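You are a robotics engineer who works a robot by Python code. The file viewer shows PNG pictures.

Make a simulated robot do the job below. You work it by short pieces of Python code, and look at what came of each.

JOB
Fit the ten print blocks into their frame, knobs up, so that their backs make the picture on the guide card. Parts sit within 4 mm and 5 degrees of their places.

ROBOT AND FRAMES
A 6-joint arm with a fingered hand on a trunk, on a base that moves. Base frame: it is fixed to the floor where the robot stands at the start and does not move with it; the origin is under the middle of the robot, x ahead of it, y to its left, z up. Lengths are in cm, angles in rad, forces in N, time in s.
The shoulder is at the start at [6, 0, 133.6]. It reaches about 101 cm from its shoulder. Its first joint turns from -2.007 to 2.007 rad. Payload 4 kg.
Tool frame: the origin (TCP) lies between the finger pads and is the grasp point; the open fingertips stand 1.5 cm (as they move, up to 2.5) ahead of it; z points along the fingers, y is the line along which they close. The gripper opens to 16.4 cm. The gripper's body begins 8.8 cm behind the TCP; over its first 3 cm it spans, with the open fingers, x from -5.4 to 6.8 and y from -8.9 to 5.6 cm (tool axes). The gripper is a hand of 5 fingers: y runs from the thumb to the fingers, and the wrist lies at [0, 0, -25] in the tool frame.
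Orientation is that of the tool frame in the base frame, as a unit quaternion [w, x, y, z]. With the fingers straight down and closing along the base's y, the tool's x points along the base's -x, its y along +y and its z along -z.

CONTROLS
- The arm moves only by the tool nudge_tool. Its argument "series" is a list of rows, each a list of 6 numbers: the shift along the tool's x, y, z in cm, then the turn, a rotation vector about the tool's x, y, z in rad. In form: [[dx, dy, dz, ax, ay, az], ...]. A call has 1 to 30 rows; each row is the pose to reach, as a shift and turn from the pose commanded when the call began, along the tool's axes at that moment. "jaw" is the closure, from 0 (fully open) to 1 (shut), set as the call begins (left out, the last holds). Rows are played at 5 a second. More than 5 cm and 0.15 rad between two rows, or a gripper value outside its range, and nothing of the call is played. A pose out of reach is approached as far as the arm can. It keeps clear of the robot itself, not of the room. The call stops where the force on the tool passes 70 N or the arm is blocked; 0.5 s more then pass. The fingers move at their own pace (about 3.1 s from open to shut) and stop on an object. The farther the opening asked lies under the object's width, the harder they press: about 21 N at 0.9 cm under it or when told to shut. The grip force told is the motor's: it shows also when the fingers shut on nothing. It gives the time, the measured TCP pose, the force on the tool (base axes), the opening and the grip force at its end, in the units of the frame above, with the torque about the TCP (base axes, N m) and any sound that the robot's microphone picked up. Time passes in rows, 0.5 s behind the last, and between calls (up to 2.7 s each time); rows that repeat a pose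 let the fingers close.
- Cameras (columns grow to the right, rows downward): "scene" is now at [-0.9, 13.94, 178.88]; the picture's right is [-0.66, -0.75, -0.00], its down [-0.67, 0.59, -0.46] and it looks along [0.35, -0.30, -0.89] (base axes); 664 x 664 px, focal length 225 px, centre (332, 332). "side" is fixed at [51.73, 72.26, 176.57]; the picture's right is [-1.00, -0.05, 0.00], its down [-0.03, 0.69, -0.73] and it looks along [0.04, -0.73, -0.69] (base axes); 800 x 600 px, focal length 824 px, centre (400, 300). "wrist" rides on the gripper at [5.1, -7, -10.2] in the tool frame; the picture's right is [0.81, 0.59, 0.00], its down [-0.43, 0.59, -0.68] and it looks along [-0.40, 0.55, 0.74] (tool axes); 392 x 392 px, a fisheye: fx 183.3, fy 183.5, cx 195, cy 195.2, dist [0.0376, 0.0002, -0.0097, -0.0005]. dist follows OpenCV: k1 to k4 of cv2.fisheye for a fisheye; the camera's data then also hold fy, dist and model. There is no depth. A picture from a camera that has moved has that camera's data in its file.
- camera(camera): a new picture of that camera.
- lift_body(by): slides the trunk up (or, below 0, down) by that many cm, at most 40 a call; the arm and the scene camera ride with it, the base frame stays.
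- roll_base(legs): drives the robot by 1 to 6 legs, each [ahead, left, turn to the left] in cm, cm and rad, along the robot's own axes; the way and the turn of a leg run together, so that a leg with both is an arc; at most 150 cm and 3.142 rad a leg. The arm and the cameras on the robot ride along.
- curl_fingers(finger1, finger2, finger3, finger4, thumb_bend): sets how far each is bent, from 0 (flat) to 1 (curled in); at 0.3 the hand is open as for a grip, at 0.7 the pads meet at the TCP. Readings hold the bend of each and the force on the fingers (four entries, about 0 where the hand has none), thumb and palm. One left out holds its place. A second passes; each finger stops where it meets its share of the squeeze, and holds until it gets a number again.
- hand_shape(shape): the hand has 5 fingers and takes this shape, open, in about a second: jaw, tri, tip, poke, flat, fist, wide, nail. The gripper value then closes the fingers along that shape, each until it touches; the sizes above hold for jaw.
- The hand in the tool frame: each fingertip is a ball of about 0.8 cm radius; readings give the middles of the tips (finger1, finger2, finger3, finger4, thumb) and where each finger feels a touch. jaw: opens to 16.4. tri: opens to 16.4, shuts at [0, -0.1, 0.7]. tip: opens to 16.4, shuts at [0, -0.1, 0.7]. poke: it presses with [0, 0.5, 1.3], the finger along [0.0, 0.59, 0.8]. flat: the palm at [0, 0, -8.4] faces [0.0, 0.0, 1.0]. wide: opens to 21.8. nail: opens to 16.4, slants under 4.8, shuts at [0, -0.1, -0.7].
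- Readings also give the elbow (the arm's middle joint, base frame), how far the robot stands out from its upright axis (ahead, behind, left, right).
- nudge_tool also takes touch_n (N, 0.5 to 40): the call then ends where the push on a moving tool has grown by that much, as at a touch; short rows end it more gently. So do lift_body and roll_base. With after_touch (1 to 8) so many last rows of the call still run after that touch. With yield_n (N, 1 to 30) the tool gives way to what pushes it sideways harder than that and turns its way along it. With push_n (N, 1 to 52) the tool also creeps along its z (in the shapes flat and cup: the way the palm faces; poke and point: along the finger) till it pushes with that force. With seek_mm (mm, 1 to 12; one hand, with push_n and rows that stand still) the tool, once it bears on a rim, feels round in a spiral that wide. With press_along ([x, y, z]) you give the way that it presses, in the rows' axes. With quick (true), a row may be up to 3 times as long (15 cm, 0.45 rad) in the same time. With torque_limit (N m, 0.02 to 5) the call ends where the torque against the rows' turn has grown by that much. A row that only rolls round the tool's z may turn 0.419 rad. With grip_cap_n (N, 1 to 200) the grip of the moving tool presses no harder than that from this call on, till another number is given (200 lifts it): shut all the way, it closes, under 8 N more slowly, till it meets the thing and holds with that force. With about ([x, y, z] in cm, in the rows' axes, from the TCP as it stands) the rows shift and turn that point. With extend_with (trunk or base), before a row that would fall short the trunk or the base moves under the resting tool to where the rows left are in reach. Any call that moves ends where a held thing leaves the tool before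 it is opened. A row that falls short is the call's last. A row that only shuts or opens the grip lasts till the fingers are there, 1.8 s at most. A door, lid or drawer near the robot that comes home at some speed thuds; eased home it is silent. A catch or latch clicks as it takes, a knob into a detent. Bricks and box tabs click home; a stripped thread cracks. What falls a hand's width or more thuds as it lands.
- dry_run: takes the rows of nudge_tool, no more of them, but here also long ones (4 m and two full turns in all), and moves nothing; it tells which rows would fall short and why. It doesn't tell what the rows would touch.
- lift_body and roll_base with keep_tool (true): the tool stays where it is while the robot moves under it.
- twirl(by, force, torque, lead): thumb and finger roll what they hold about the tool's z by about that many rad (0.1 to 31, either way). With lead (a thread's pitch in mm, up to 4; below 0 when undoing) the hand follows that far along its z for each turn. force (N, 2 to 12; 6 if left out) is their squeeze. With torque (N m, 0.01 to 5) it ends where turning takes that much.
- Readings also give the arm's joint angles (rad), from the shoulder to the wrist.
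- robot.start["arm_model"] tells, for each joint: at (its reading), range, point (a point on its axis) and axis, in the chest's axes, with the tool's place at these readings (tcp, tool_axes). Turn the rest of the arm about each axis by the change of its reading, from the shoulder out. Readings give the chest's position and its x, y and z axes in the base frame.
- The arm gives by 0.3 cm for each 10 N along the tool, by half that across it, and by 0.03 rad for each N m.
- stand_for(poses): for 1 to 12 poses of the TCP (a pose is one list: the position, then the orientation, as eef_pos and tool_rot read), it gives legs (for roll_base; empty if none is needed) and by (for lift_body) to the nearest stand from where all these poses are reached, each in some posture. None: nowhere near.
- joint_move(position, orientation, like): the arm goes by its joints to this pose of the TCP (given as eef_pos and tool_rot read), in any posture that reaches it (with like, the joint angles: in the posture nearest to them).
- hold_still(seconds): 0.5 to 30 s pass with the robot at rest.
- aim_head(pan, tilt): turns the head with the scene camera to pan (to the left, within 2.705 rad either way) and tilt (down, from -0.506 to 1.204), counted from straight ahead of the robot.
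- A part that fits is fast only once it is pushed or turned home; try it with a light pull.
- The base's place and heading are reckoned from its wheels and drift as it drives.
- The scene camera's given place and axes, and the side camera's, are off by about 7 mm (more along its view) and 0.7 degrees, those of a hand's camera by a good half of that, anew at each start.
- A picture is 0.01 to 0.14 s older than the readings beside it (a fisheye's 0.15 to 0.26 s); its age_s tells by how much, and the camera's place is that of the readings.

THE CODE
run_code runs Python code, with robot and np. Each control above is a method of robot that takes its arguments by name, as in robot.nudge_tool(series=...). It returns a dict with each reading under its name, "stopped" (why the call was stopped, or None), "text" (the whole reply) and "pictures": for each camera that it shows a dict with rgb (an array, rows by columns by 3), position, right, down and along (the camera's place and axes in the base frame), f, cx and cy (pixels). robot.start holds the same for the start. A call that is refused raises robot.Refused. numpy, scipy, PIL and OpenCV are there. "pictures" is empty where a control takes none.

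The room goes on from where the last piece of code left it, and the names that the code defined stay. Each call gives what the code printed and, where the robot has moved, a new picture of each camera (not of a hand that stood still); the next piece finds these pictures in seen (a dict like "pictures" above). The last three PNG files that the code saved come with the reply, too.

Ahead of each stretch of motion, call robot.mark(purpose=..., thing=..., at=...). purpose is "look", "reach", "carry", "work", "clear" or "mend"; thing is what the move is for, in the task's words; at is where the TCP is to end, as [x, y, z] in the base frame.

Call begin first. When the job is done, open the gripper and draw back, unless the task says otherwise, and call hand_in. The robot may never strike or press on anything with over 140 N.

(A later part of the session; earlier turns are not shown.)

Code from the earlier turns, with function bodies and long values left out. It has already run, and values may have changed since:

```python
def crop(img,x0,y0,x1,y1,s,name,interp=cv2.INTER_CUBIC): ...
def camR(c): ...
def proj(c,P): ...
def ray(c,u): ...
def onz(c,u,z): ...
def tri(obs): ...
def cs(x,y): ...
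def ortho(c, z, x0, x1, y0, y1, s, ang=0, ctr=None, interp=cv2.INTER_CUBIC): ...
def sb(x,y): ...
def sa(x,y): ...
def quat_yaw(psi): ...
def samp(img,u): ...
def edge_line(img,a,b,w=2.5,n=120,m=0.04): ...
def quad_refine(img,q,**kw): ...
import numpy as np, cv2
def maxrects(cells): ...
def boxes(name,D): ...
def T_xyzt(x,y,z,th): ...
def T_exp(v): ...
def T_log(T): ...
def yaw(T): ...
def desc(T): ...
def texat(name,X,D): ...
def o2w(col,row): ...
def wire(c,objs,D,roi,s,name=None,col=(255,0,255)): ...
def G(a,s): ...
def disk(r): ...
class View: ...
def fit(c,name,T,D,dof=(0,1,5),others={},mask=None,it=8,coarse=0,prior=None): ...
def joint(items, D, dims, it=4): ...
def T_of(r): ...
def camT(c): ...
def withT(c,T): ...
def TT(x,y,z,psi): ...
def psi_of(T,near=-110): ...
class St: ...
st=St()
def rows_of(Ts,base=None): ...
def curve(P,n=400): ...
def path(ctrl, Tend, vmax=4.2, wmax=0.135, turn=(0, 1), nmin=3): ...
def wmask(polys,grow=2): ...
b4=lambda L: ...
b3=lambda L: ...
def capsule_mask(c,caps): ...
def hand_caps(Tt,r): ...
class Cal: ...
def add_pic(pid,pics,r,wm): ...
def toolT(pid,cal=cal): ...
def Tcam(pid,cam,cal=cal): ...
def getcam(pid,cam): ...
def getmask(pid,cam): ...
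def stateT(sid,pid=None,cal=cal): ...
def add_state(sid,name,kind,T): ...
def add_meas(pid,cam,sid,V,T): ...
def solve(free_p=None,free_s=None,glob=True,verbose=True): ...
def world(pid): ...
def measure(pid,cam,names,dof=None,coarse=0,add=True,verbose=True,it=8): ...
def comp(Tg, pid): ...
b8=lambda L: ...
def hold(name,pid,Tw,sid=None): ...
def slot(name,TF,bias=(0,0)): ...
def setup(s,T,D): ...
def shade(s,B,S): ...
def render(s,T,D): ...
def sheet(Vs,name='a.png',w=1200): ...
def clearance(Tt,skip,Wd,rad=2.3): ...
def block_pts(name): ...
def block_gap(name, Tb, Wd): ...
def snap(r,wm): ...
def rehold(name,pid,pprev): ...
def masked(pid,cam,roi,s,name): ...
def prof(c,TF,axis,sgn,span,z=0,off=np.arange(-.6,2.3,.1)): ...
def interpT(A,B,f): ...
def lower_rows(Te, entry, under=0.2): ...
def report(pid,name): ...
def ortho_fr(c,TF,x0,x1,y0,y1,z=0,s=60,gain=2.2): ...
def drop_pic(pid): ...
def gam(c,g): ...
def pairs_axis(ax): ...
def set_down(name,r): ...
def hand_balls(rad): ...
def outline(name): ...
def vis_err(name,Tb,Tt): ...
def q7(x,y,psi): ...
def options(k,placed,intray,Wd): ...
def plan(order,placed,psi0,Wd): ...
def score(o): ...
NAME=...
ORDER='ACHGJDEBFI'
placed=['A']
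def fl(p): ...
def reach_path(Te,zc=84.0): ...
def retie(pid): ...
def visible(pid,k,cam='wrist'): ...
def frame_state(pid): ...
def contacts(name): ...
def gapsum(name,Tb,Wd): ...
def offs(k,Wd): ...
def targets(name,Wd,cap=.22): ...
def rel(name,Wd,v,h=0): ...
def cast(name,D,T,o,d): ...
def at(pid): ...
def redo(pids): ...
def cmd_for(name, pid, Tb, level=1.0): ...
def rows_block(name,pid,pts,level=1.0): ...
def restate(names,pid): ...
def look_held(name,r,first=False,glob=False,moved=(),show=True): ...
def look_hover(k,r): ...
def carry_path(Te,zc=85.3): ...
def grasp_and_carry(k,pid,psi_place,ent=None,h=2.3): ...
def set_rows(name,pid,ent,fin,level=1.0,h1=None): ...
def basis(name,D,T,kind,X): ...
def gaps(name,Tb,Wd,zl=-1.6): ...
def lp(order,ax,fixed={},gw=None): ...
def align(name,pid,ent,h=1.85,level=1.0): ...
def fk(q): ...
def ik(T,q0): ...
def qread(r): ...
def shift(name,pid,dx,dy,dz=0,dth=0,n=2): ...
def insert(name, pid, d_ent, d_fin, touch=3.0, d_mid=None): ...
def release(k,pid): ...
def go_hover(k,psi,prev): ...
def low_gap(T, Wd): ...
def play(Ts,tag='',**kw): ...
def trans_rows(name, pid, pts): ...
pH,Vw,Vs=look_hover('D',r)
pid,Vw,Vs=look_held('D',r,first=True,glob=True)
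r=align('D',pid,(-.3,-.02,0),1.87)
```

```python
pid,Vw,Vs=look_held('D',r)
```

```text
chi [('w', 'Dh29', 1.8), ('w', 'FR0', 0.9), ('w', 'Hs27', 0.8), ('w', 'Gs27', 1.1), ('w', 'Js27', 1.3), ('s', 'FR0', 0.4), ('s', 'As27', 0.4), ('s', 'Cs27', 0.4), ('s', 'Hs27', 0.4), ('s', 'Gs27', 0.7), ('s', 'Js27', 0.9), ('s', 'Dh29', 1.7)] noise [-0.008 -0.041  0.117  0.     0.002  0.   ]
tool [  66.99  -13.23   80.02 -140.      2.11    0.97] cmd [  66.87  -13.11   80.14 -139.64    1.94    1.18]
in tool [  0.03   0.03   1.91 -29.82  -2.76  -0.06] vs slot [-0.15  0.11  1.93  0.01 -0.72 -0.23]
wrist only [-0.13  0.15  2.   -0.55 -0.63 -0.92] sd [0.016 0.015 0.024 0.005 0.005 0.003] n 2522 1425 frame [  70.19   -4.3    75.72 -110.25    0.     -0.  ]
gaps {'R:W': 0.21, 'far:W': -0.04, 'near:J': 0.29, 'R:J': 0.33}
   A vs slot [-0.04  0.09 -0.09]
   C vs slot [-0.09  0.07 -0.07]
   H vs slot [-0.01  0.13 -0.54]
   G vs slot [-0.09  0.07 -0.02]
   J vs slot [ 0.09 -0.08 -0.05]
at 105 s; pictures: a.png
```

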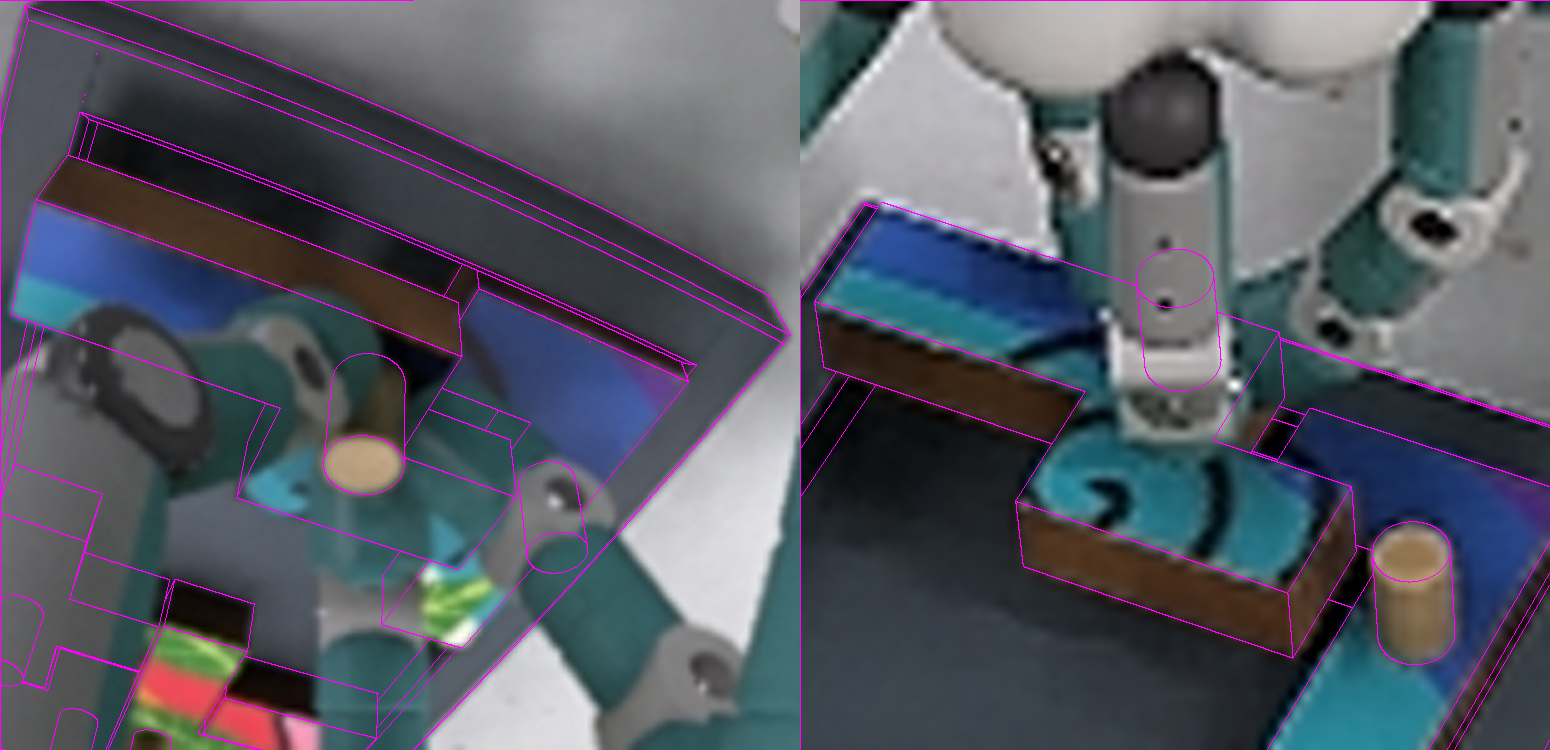

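```python
r=insert('D',pid,(-.05,-.13),(.33,-.34),touch=3.5,d_mid=(-.05,-.25))
```

```text
insertD t 107.3 stop None pos [66.37, -13.43, 78.23] err [-0.07 -0.12  0.01] [-0.1   0.02 -0.22] F [3.1, -0.6, 0.5] w 0.61 gf 11.8
at 107 s; pictures: scene, wrist, side
```

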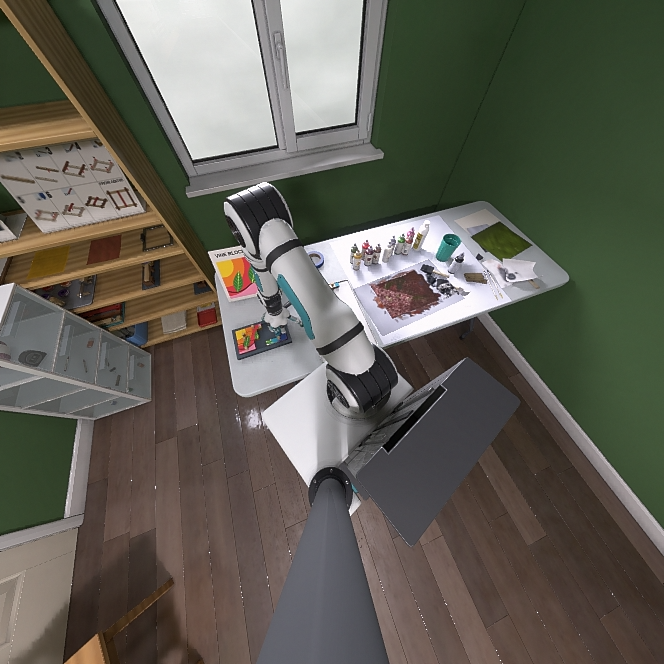

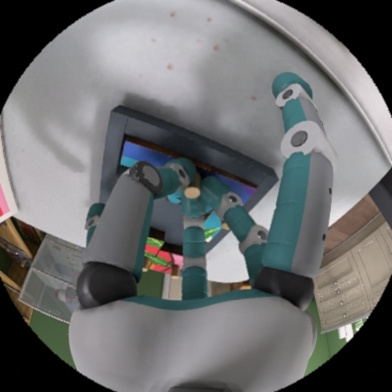

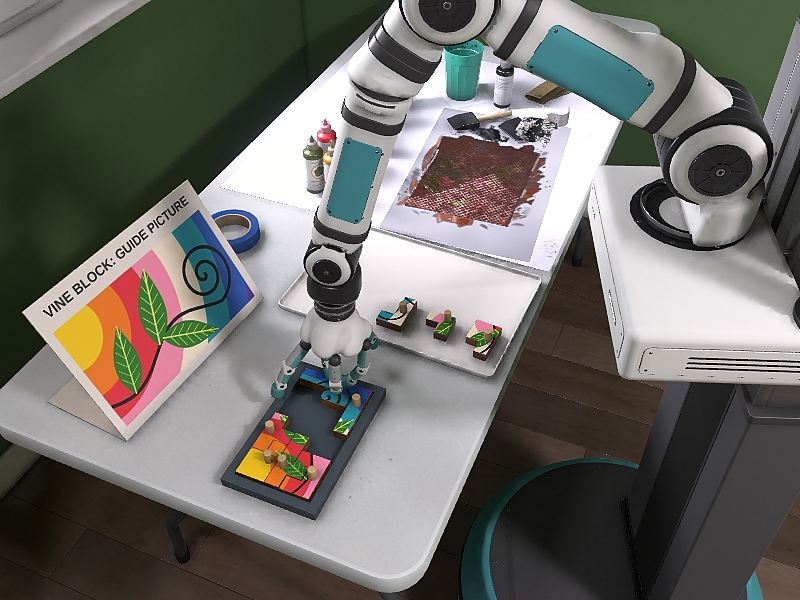

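```python
pid,Vw,Vs=look_held('D',r,moved=['J'])
```

```text
chi [('w', 'Dh30', 1.4), ('w', 'FR0', 1.6), ('w', 'Hs27', 0.7), ('w', 'Gs27', 1.4), ('w', 'Js30', 0.8), ('s', 'FR0', 0.4), ('s', 'As27', 0.4), ('s', 'Cs27', 0.4), ('s', 'Hs27', 0.4), ('s', 'Gs27', 0.7), ('s', 'Js30', 0.9), ('s', 'Dh30', 1.2)] noise [-0.071 -0.01  -0.015 -0.001 -0.002 -0.001]
tool [  66.55  -13.38   78.19 -139.94    2.15    1.09] cmd [  66.44  -13.31   78.22 -139.64    1.94    1.18]
in tool [ -0.05  -0.04   1.9  -29.54  -0.82   0.59] vs slot [ 0.1  -0.15  0.13 -0.16  0.76 -1.75]
wrist only [ 0.17 -0.14  0.18 -0.51  0.91 -2.14] sd [0.015 0.014 0.022 0.004 0.005 0.003] n 2116 1320 frame [  70.19   -4.3    75.72 -110.25    0.     -0.  ]
gaps {'R:W': -0.02, 'far:W': 0.18, 'near:J': 0.06, 'R:J': 0.11}
   A vs slot [-0.04  0.09 -0.09]
   C vs slot [-0.09  0.07 -0.07]
   H vs slot [-0.01  0.13 -0.54]
   G vs slot [-0.09  0.07 -0.02]
   J vs slot [ 0.1  -0.07  0.09]
at 107 s; pictures: a.png
```

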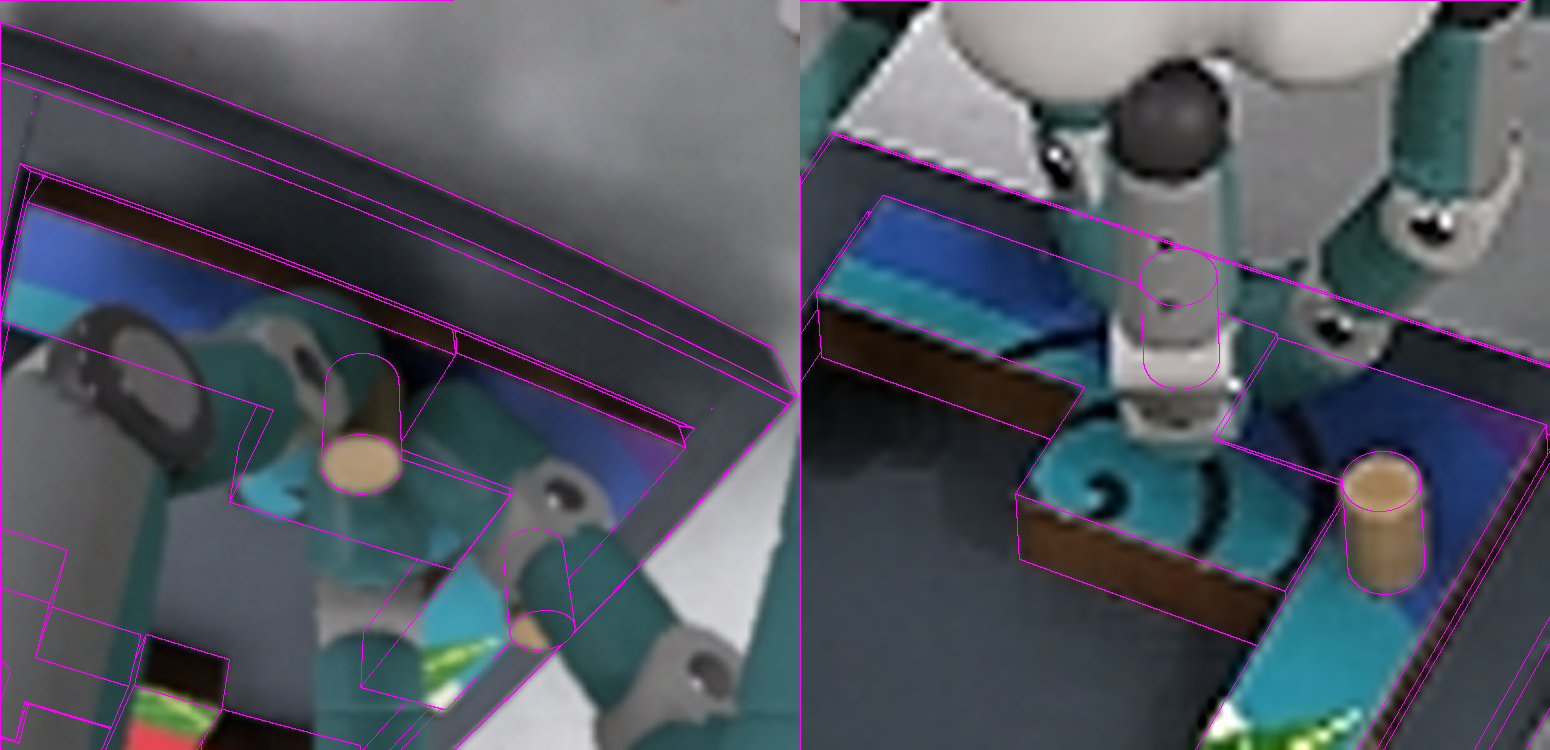

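```python
release('D',pid); st.off_tray=np.array([.1,.2,.1])
r=go_hover('E',38,'D')
```

```text
openD t 108.8 stop None pos [66.21, -13.47, 78.22] err [-0.23 -0.16 -0.  ] [-0.21 -0.02 -0.23] F [-0.7, -0.9, -0.5] w 2.17 gf 0.0
8 rows; least gap (2.11, 'E', 10)
hoverE t 111.6 stop None pos [56.69, -30.92, 80.89] err [-0.21 -0.12 -0.18] [0.11 0.04 0.07] F [0.7, -0.8, 0.3] w 2.52 gf 0.0
[0.473, 0.833, 0.0, 2.089, 0.007, 0.22, -2.719]
at 112 s; pictures: scene, wrist, side
```

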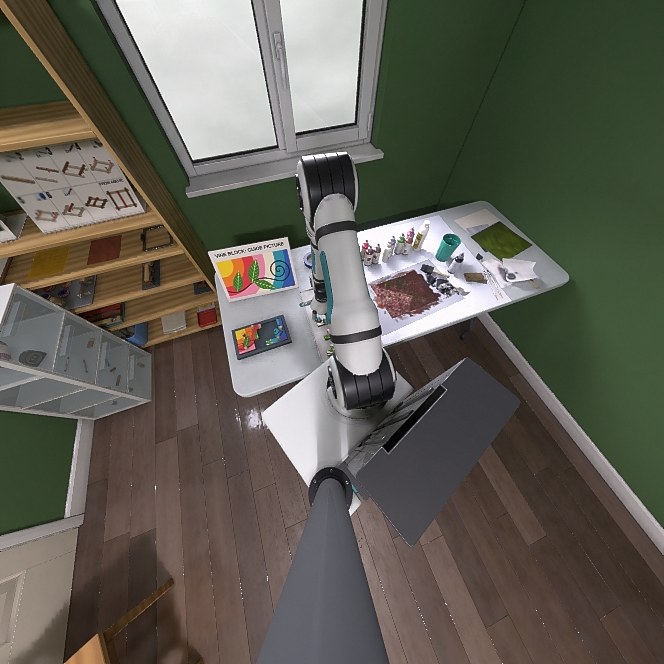

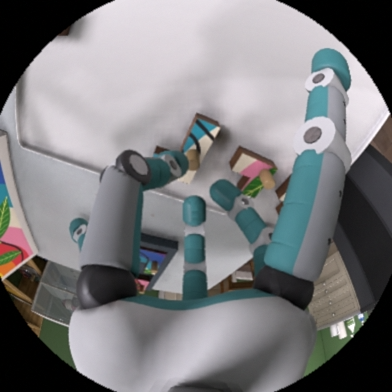

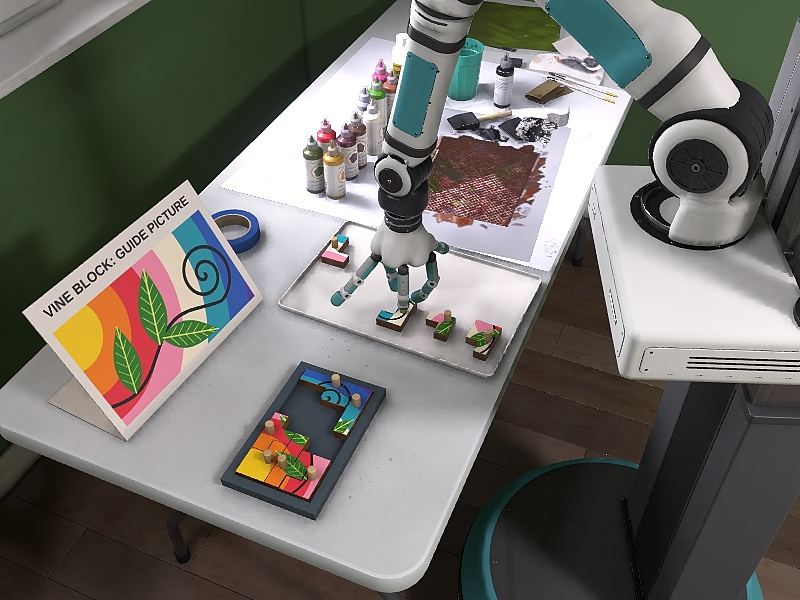

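```python
pH,Vw,Vs=look_hover('E',r); print(targets('E',world(pH)))
for ax in(0,1):
    _,x,pl=lp(ORDER,ax,{k:offs(k,world(pH))[ax] for k in placed}); print('   ',' '.join(f'{k}:{x[k]:+.2f}/{pl[k]:.2f}' for k in ORDER[6:]))
```

```text
31 side FR [  70.17   -4.3    75.72 -110.29    0.      0.  ] d [-0.02 -0.    0.  ] -0.04 rms 2.5 n 11059
31 side A [  75.03    1.63   76.17 -110.33    0.      0.  ] d [0. 0. 0.] 0.01 rms 3.8 n 1712
31 side C [  75.63   -3.64   76.17 -110.32    0.      0.  ] d [-0.  0.  0.] 0.0 rms 3.8 n 1364
31 side D [  66.68  -13.3    76.17 -110.46    0.      0.  ] d [-0.01  0.04  0.  ] -0.05 rms 3.5 n 1787
31 side E [ 56.79 -31.02  75.72 -21.71   0.     0.  ] d [-0.01 -0.02  0.  ] 0.02 rms 4.8 n 1001
31 side F [ 49.06 -29.12  75.72 -20.82   0.     0.  ] d [ 0.   -0.02  0.  ] -0.02 rms 3.2 n 1053
31 side G [  68.27    4.19   76.17 -110.27    0.      0.  ] d [-0.01  0.    0.  ] 0.0 rms 3.6 n 1964
31 side H [  72.8     2.42   76.17 -110.72    0.      0.  ] d [-0. -0.  0.] 0.07 rms 4.0 n 1904
31 side J [  63.09   -9.43   76.17 -110.39    0.      0.  ] d [-0.    0.03  0.  ] -0.23 rms 3.6 n 1681
31 wrist E [ 56.88 -31.    75.72 -21.75   0.     0.  ] d [ 0.08 -0.    0.  ] -0.02 rms 3.0 n 1869
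31 wrist F [ 49.15 -29.11  75.72 -20.65   0.     0.  ] d [ 0.09 -0.    0.  ] 0.15 rms 2.6 n 2010
chi [('s', 'FR0', 0.6), ('s', 'E0', 0.6), ('s', 'F0', 0.5), ('w', 'E0', 0.3), ('w', 'F0', 0.5), ('s', 'As31', 0.4), ('s', 'Cs31', 0.4), ('s', 'Hs31', 0.4), ('s', 'Gs31', 0.6), ('s', 'Js31', 0.4), ('s', 'Ds31', 0.5)] noise [ 0.067  0.049 -0.006 -0.     0.     0.   ]
tool [  56.75  -30.83   80.92 -142.02    0.16    0.15] cmd [  56.9   -30.8    81.07 -142.      0.      0.  ] E [ 56.8  -31.    75.72 -21.73   0.    -0.  ]
   A vs slot [-0.04  0.09 -0.1 ]
   C vs slot [-0.09  0.07 -0.07]
   H vs slot [-0.01  0.12 -0.49]
   G vs slot [-0.1   0.06 -0.06]
   J vs slot [ 0.08 -0.08 -0.12]
   D vs slot [ 0.07 -0.18 -0.24]
(array([-0.06546079,  0.04696362, -0.        ]), array([ 0.16, -0.17,  0.  ]), array([0.22, 0.22]))
    E:+0.16/0.45 B:+0.16/0.36 F:-0.10/0.37 I:-0.19/0.37
    E:-0.17/0.45 B:+0.07/0.35 F:+0.16/0.45 I:-0.07/0.30
at 112 s; pictures: a.png
```

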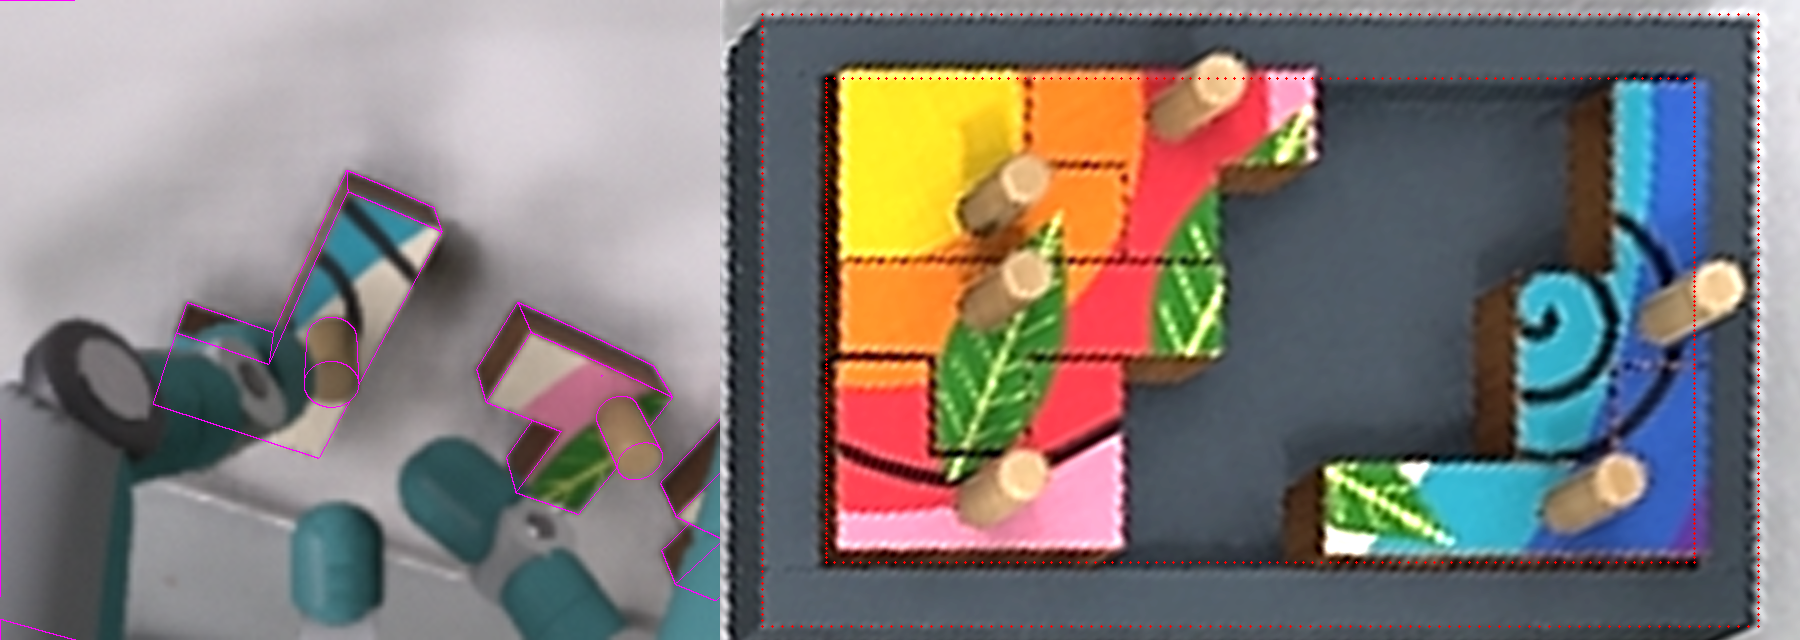

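```python
r=grasp_and_carry('E',pH,-50,ent=(-.45,.4,0),h=2.5)
```

```text
shift [ 0.09 -0.22 -3.28] gap (2.86, 'F', 3)
entry [-0.45  0.4   0.  ] final [ 0.16 -0.17  0.  ] margins [0.22 0.22]
14 rows, psi -50.5 hand gap (2.85, 'D', 11) block gap (1.88, 'J')
downE t 112.8 stop None pos [56.88, -31.06, 77.77] err [-0.11 -0.04 -0.03] [0.22 0.07 0.07] F [-0.1, -0.2, 0.4] w 2.52 gf 0.3
closeE t 114.3 stop None pos [56.88, -31.05, 77.77] err [-0.11 -0.03 -0.03] [0.11 0.04 0.07] F [0.6, -0.6, 0.6] w 0.65 gf 8.1
[0.1, 5.8, 4.9, 0.0, 8.6, 0.0] [[10.49, -3.35, -0.39], [0.84, 1.05, 0.67], [-0.76, 0.97, 0.69], [-10.36, -3.46, -0.18], [0.01, -1.07, 0.7]]
carryE t 117.6 stop None pos [68.52, -8.34, 80.41] err [-0.39  0.23 -0.06] [-0.01  0.26  0.22] F [0.6, 0.3, -0.2] w 0.76 gf 12.5
[0.1, 8.4, 6.5, 0.0, 11.9, 0.0]
at 118 s; pictures: scene, wrist, side
```

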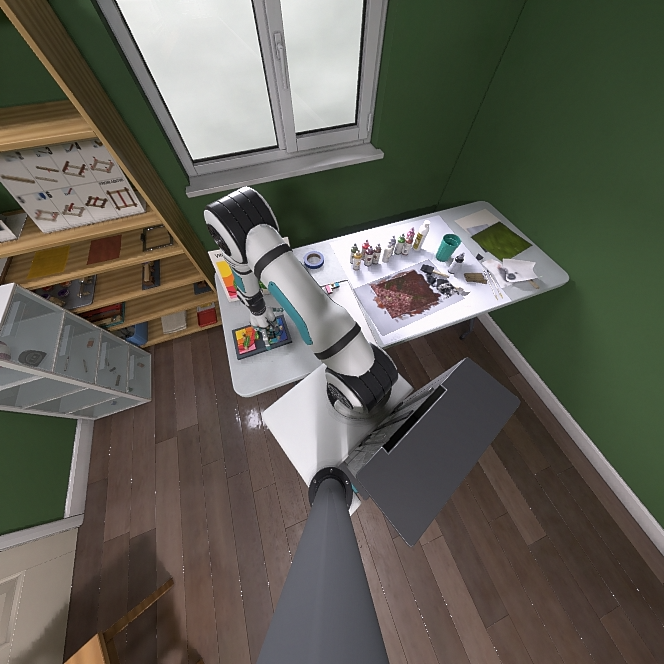

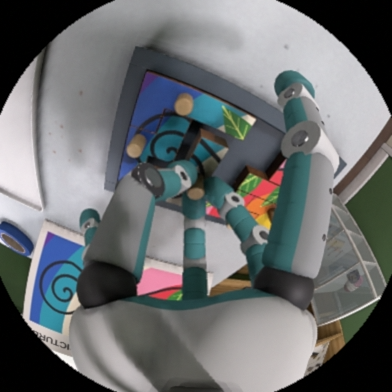

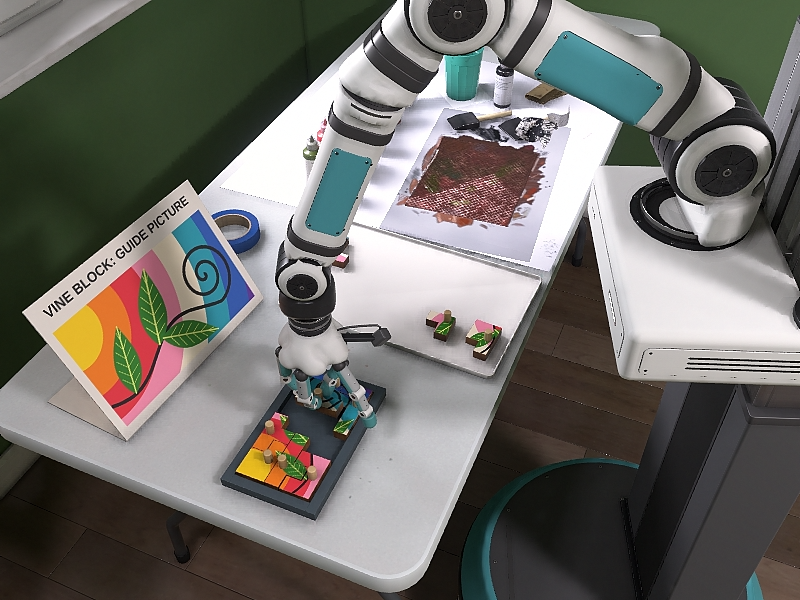

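```python
pid,Vw,Vs=look_held('E',r,first=True); print(r['joint angles'])
```

```text
chi [('w', 'Eh32', 0.7), ('w', 'FR0', 0.3), ('w', 'Hs31', 0.8), ('w', 'Js31', 0.7), ('w', 'Ds31', 0.9), ('s', 'FR0', 0.4), ('s', 'As31', 0.5), ('s', 'Cs31', 0.5), ('s', 'Hs31', 0.4), ('s', 'Gs31', 0.6), ('s', 'Js31', 0.3), ('s', 'Eh32', 0.8)] noise [-0.022  0.024  0.054  0.     0.    -0.001]
tool [ 68.65  -8.45  80.46 129.65  -0.17  -0.16] cmd [ 68.91  -8.57  80.47 129.47   0.     0.  ]
in tool [   0.09    0.15    1.8  -119.03    0.38    1.3 ] vs slot [-0.54 -0.01  2.49 -1.07 -1.53  0.43]
wrist only [-0.53 -0.01  2.53 -1.02 -1.53  0.59] sd [0.015 0.014 0.024 0.005 0.007 0.004] n 1916 673 frame [  70.19   -4.3    75.72 -110.25    0.     -0.  ]
gaps {'R:D': 0.61, 'near:D': 0.18, 'near:J': 0.13}
   A vs slot [-0.04  0.09 -0.1 ]
   C vs slot [-0.09  0.07 -0.07]
   H vs slot [-0.01  0.12 -0.49]
   G vs slot [-0.1   0.06 -0.06]
   J vs slot [ 0.08 -0.08 -0.12]
   D vs slot [ 0.07 -0.18 -0.24]
[-0.072, 0.927, 0.0, 1.847, 0.002, 0.37, -0.623]
at 118 s; pictures: a.png
```

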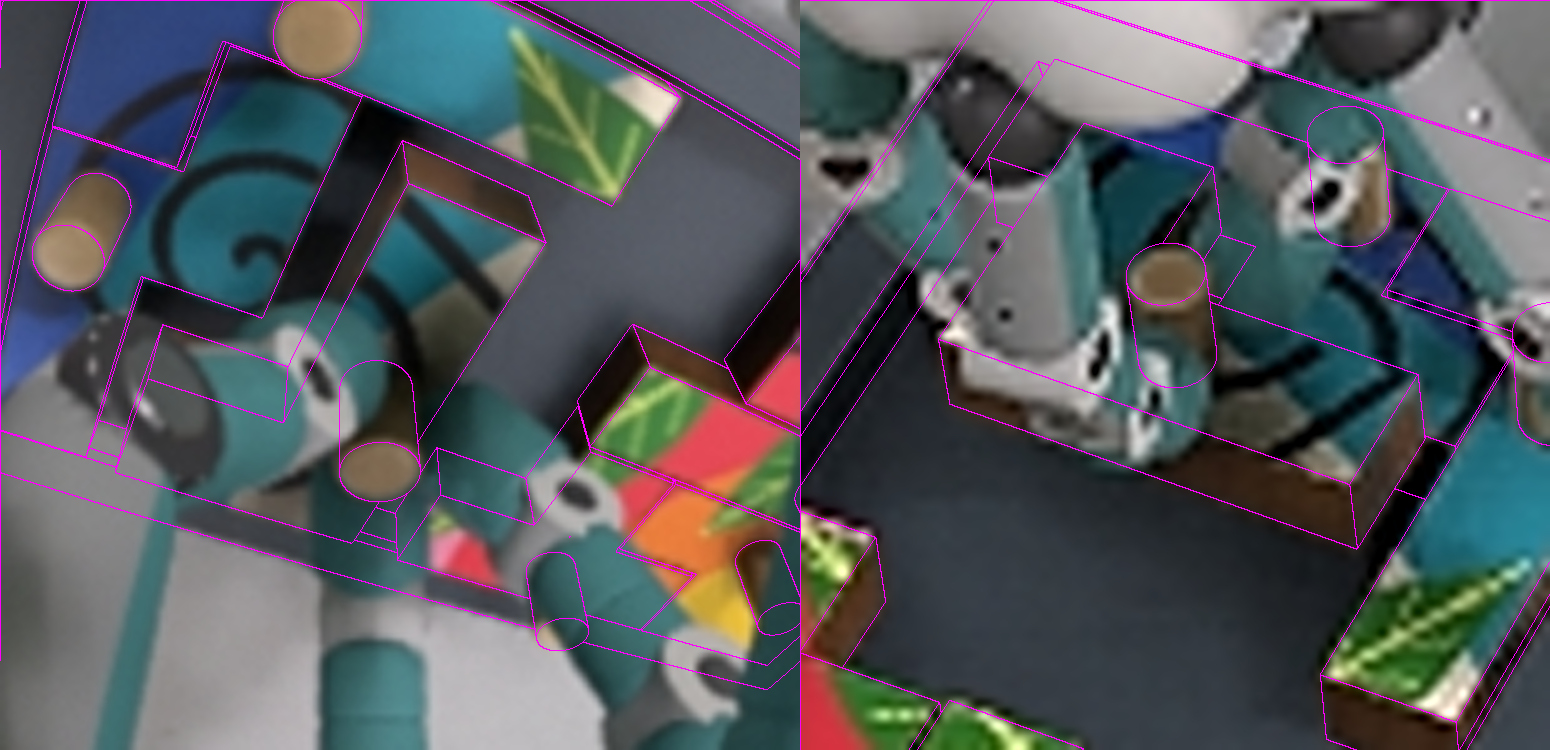

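```python
Wd=world(pid); pts=[(-.42,.18,-.008,2.25),(-.35,.3,0,1.9),(-.3,.3,0,1.45),(-.25,.25,0,1.0),(-.15,.15,0,.55),(.08,-.08,0,.3),(.28,-.3,0,.22),(.28,-.3,0,.12),(.28,-.3,0,.02)]
Ts=rows_block('E',pid,pts,level=0); print(low_gap(Ts[-1],Wd),clearance(Ts[-1],'E',Wd,2.0))
robot.mark(purpose='carry',thing=NAME['E'],at=fl(Ts[-1][:3,3]))
r=play(Ts,'setE',touch_n=5)
```

```text
[2.54, 0.43] (0.72, 'D', 12)
setE t 119.6 stop None pos [68.25, -9.16, 78.03] err [-0.13  0.04  0.03] [ 0.04  0.36 -0.08] F [0.5, 1.6, 0.9] w 0.77 gf 11.8
at 120 s; pictures: scene, wrist, side
```

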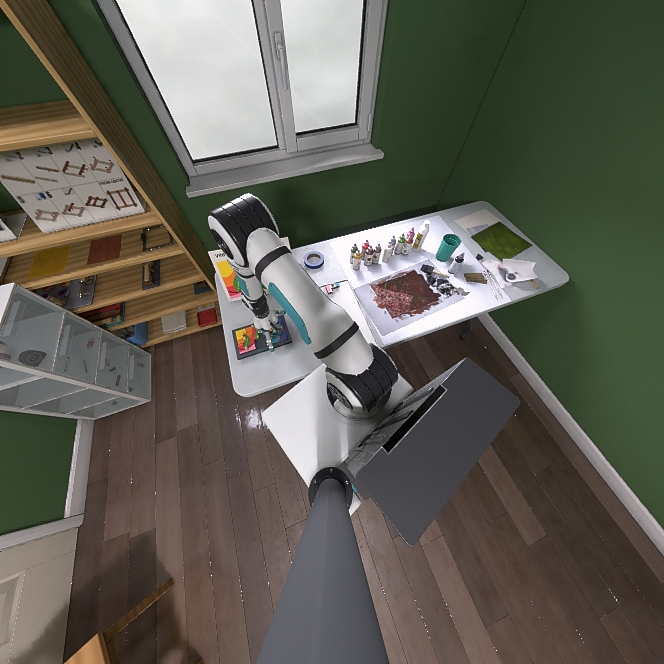

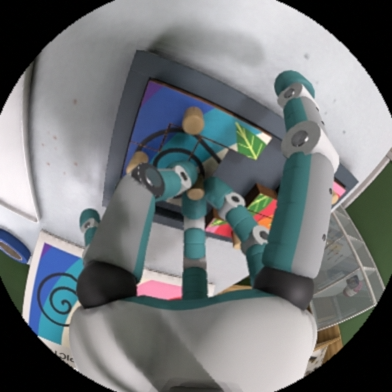

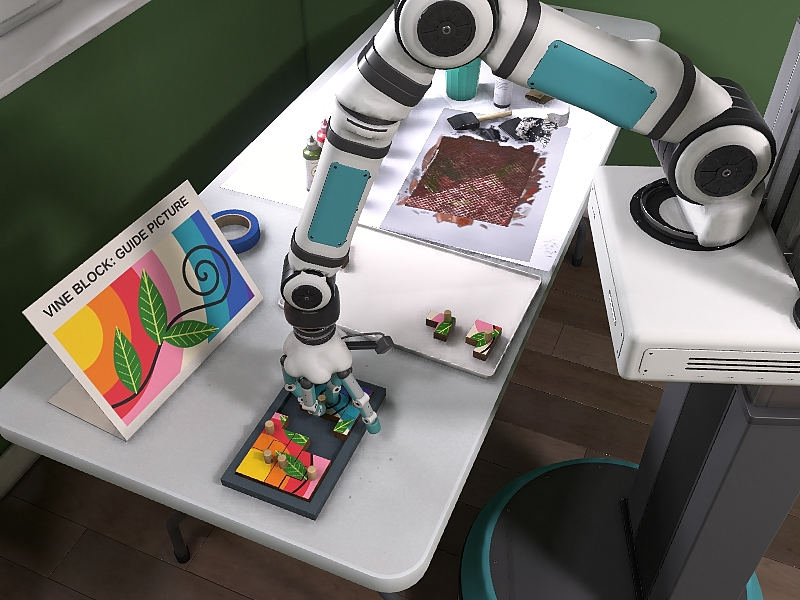

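```python
pid,Vw,Vs=look_held('E',r,moved=['D','J'])
```

```text
chi [('w', 'Eh33', 0.5), ('w', 'FR0', 0.8), ('w', 'Cs31', 0.9), ('w', 'Js33', 0.4), ('w', 'Ds33', 0.6), ('s', 'FR0', 0.4), ('s', 'As31', 0.4), ('s', 'Cs31', 0.4), ('s', 'Hs31', 0.4), ('s', 'Gs31', 0.6), ('s', 'Js33', 0.6), ('s', 'Eh33', 0.4)] noise [-0.031  0.043 -0.052 -0.001  0.     0.   ]
tool [ 68.2   -9.08  78.06 130.48  -0.12  -0.25] cmd [ 68.38  -9.2   78.   130.54   0.     0.  ]
in tool [   0.07    0.21    1.77 -119.35   -0.13   -0.43] vs slot [ 0.17 -0.17  0.12  0.08  0.16 -0.06]
wrist only [ 0.19 -0.2   0.14  0.14  0.38  0.09] sd [0.014 0.014 0.022 0.005 0.007 0.004] n 1545 575 frame [  70.19   -4.3    75.72 -110.25    0.     -0.  ]
gaps {'R:D': 0.01, 'near:D': 0.1, 'near:J': 0.02}
   A vs slot [-0.04  0.09 -0.1 ]
   C vs slot [-0.09  0.07 -0.07]
   H vs slot [-0.01  0.12 -0.49]
   G vs slot [-0.1   0.06 -0.06]
   J vs slot [ 0.08 -0.08  0.02]
   D vs slot [ 0.09 -0.18 -0.24]
at 120 s; pictures: a.png
```

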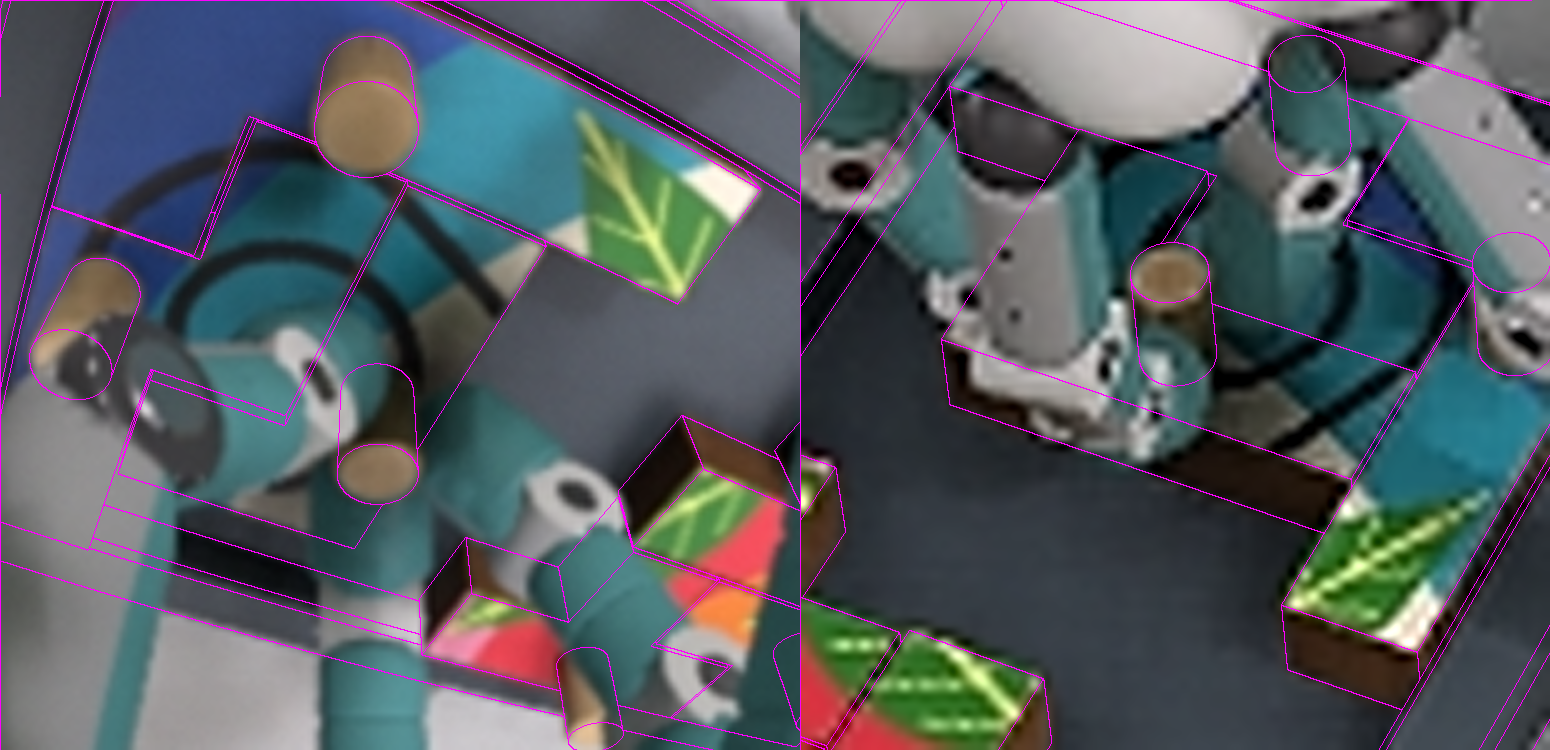

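```python
release('E',pid); st.off_tray=np.array([.0,.15,.1])
r=go_hover('B',-50,'E')
```

```text
openE t 121.1 stop None pos [68.23, -9.15, 78.01] err [-0.15  0.05  0.01] [-0.06  0.41 -0.08] F [-0.2, 0.3, 2.7] w 2.35 gf 0.0
12 rows; least gap (2.1, 'B', 10)
hoverB t 124.4 stop None pos [70.67, -47.96, 80.87] err [ 0.16 -0.07 -0.2 ] [-0.1   0.05 -0.05] F [0.8, -0.7, -0.5] w 2.63 gf 0.0
[0.616, 1.141, 0.0, 1.323, 0.0, 0.677, -1.316]
at 124 s; pictures: scene, wrist, side
```

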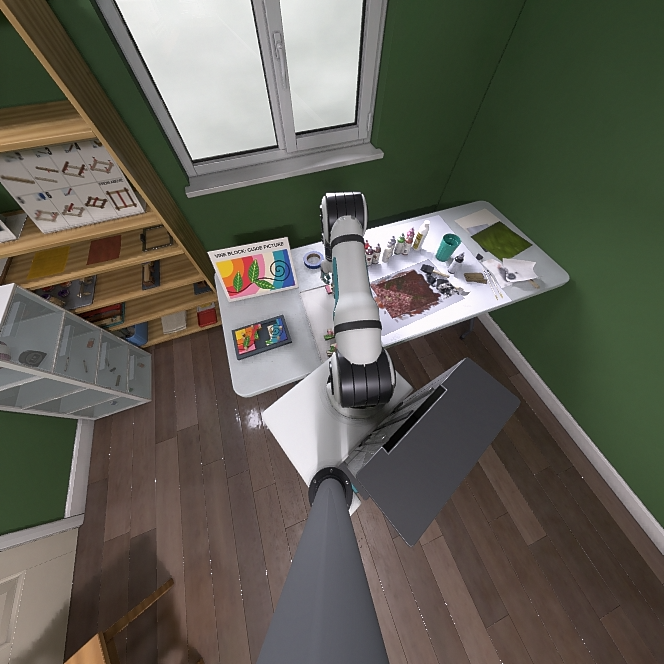

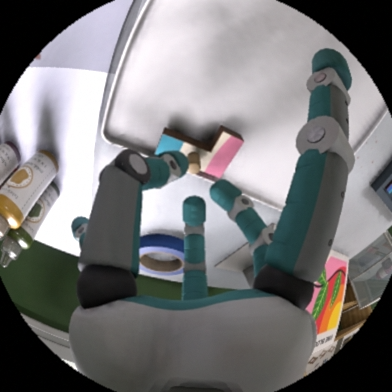

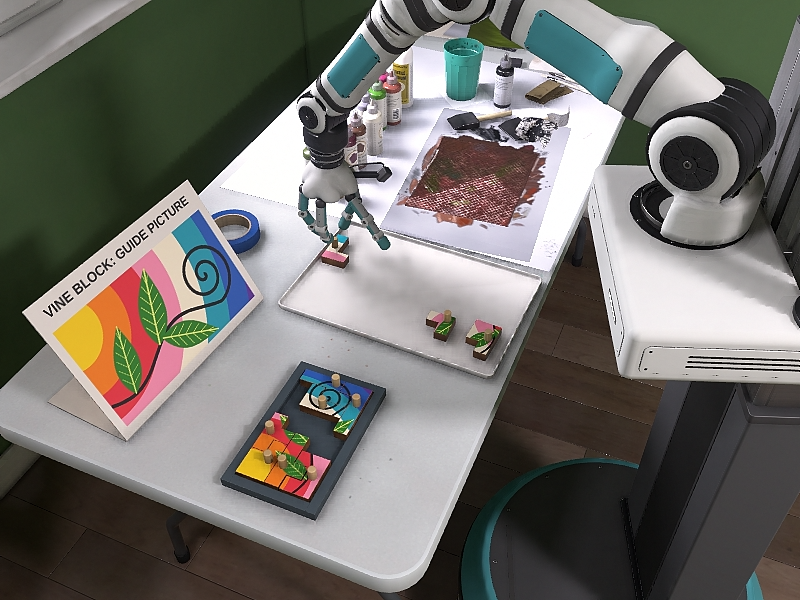

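```python
pH,Vw,Vs=look_hover('B',r); print(targets('B',world(pH)))
```

```text
34 side FR [  70.17   -4.3    75.72 -110.28    0.      0.  ] d [-0.01 -0.    0.  ] -0.03 rms 2.6 n 10350
34 side A [  75.03    1.63   76.17 -110.32    0.      0.  ] d [-0.  0.  0.] 0.03 rms 3.9 n 1714
34 side B [  70.51  -48.03   75.72 -110.73    0.      0.  ] d [0.   0.01 0.  ] -0.04 rms 6.2 n 999
34 side C [  75.63   -3.64   76.17 -110.31    0.      0.  ] d [0. 0. 0.] 0.02 rms 3.9 n 1364
34 side D [  66.67  -13.31   76.17 -110.53    0.      0.  ] d [0.01 0.01 0.  ] -0.03 rms 3.8 n 1520
34 side E [  68.32   -8.9    76.17 -110.33    0.      0.  ] d [ 0.01 -0.    0.  ] -0.16 rms 4.1 n 1491
34 side G [  68.27    4.19   76.17 -110.28    0.      0.  ] d [-0. -0.  0.] 0.03 rms 3.6 n 1964
34 side H [  72.8     2.42   76.17 -110.72    0.      0.  ] d [ 0.   -0.01  0.  ] 0.02 rms 4.1 n 1904
34 side J [  63.09   -9.43   76.17 -110.42    0.      0.  ] d [-0.    0.01  0.  ] -0.2 rms 3.5 n 1678
34 wrist B [  70.57  -47.92   75.72 -110.73    0.      0.  ] d [0.07 0.12 0.  ] -0.04 rms 3.2 n 2888
chi [('s', 'FR0', 0.5), ('s', 'B0', 0.3), ('w', 'B0', 0.2), ('s', 'As34', 0.4), ('s', 'Cs34', 0.4), ('s', 'Hs34', 0.4), ('s', 'Gs34', 0.6), ('s', 'Js34', 0.3), ('s', 'Ds34', 0.3), ('s', 'Es34', 0.3)] noise [-0.059 -0.109  0.035  0.     0.    -0.   ]
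tool [ 70.56 -48.06  80.72 129.99  -0.07  -0.13] cmd [ 70.51 -47.89  81.07 130.     0.     0.  ] B [  70.51  -48.04   75.72 -110.7     0.     -0.  ]
   A vs slot [-0.04  0.09 -0.11]
   C vs slot [-0.09  0.08 -0.06]
   H vs slot [-0.01  0.12 -0.49]
   G vs slot [-0.1   0.06 -0.06]
   J vs slot [ 0.08 -0.08 -0.15]
   D vs slot [ 0.07 -0.18 -0.33]
   E vs slot [ 0.16 -0.16 -0.11]
(array([ 0.00117815, -0.08685974, -0.        ]), array([0.16, 0.07, 0.  ]), array([0.19305584, 0.16685974]))
at 124 s; pictures: a.png
```

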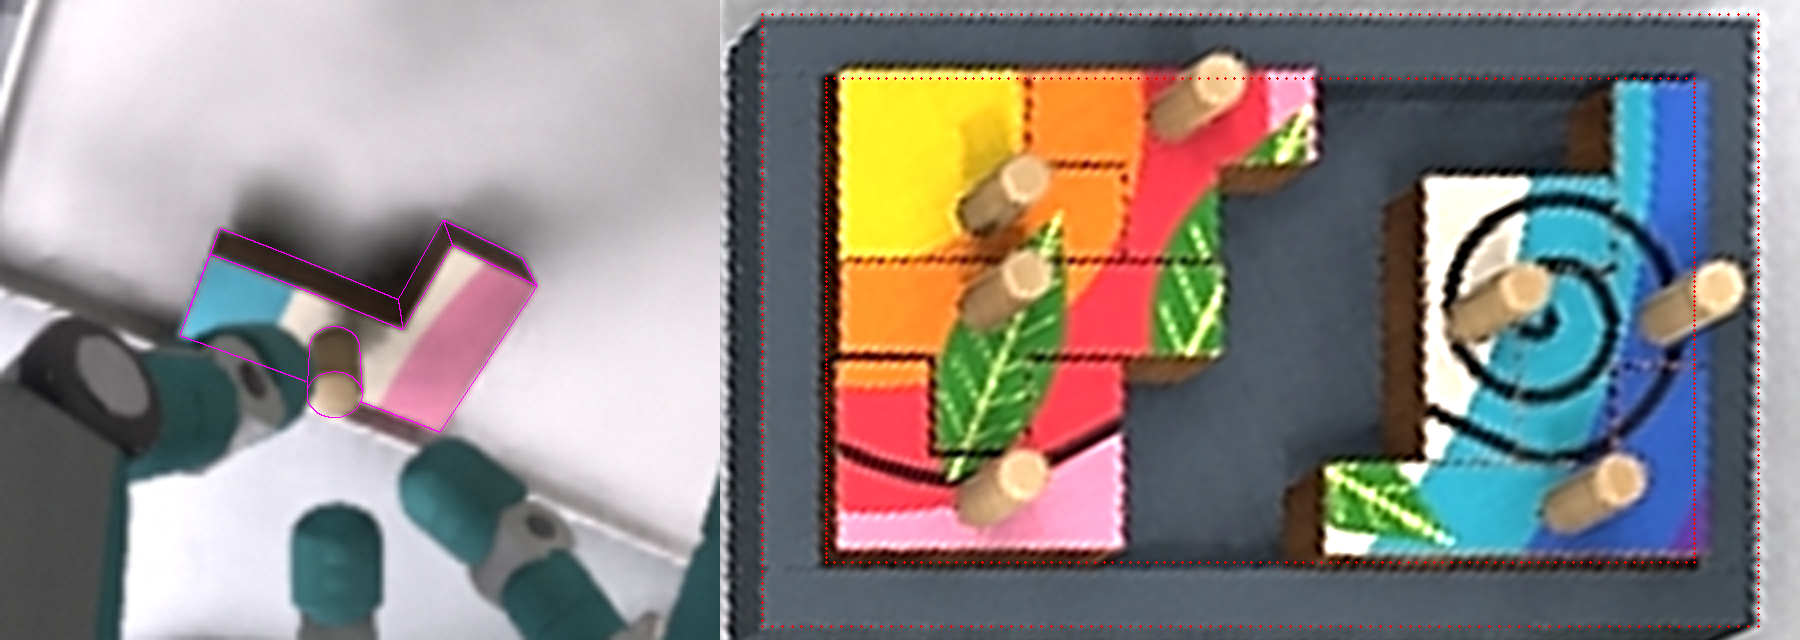

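```python
r=grasp_and_carry('B',pH,-50,ent=(.2,0.05,0),h=2.65)
```

```text
shift [-0.1  -0.02 -3.07] gap (13.78, 'card', 4)
entry [0.2  0.05 0.  ] final [0.16 0.07 0.  ] margins [0.19 0.17]
13 rows, psi -49.6 hand gap (3.04, 'J', 19) block gap (1.32, 'E')
downB t 125.6 stop None pos [70.47, -47.96, 77.73] err [ 0.06 -0.05 -0.27] [-0.05 -0.1  -0.05] F [-0.6, -0.4, -0.4] w 2.63 gf 0.1
closeB t 127.3 stop None pos [70.46, -47.95, 77.73] err [ 0.05 -0.04 -0.27] [-0.1   0.05 -0.05] F [0.5, -0.3, 0.4] w 0.98 gf 11.7
[0.0, 5.4, 6.7, 0.0, 9.4, 0.1] [[10.26, -3.32, -0.08], [0.76, 0.89, 0.65], [-0.74, 1.06, 0.63], [-9.85, -3.25, -0.05], [-0.02, -1.24, 0.6]]
carryB t 130.9 stop None pos [72.86, -10.82, 80.63] err [-0.   -0.1   0.01] [ 0.1  -0.05  0.01] F [-0.3, 1.6, -0.2] w 0.83 gf 8.8
[0.1, 4.4, 5.5, 0.0, 7.6, 0.1]
at 131 s; pictures: scene, wrist, side
```

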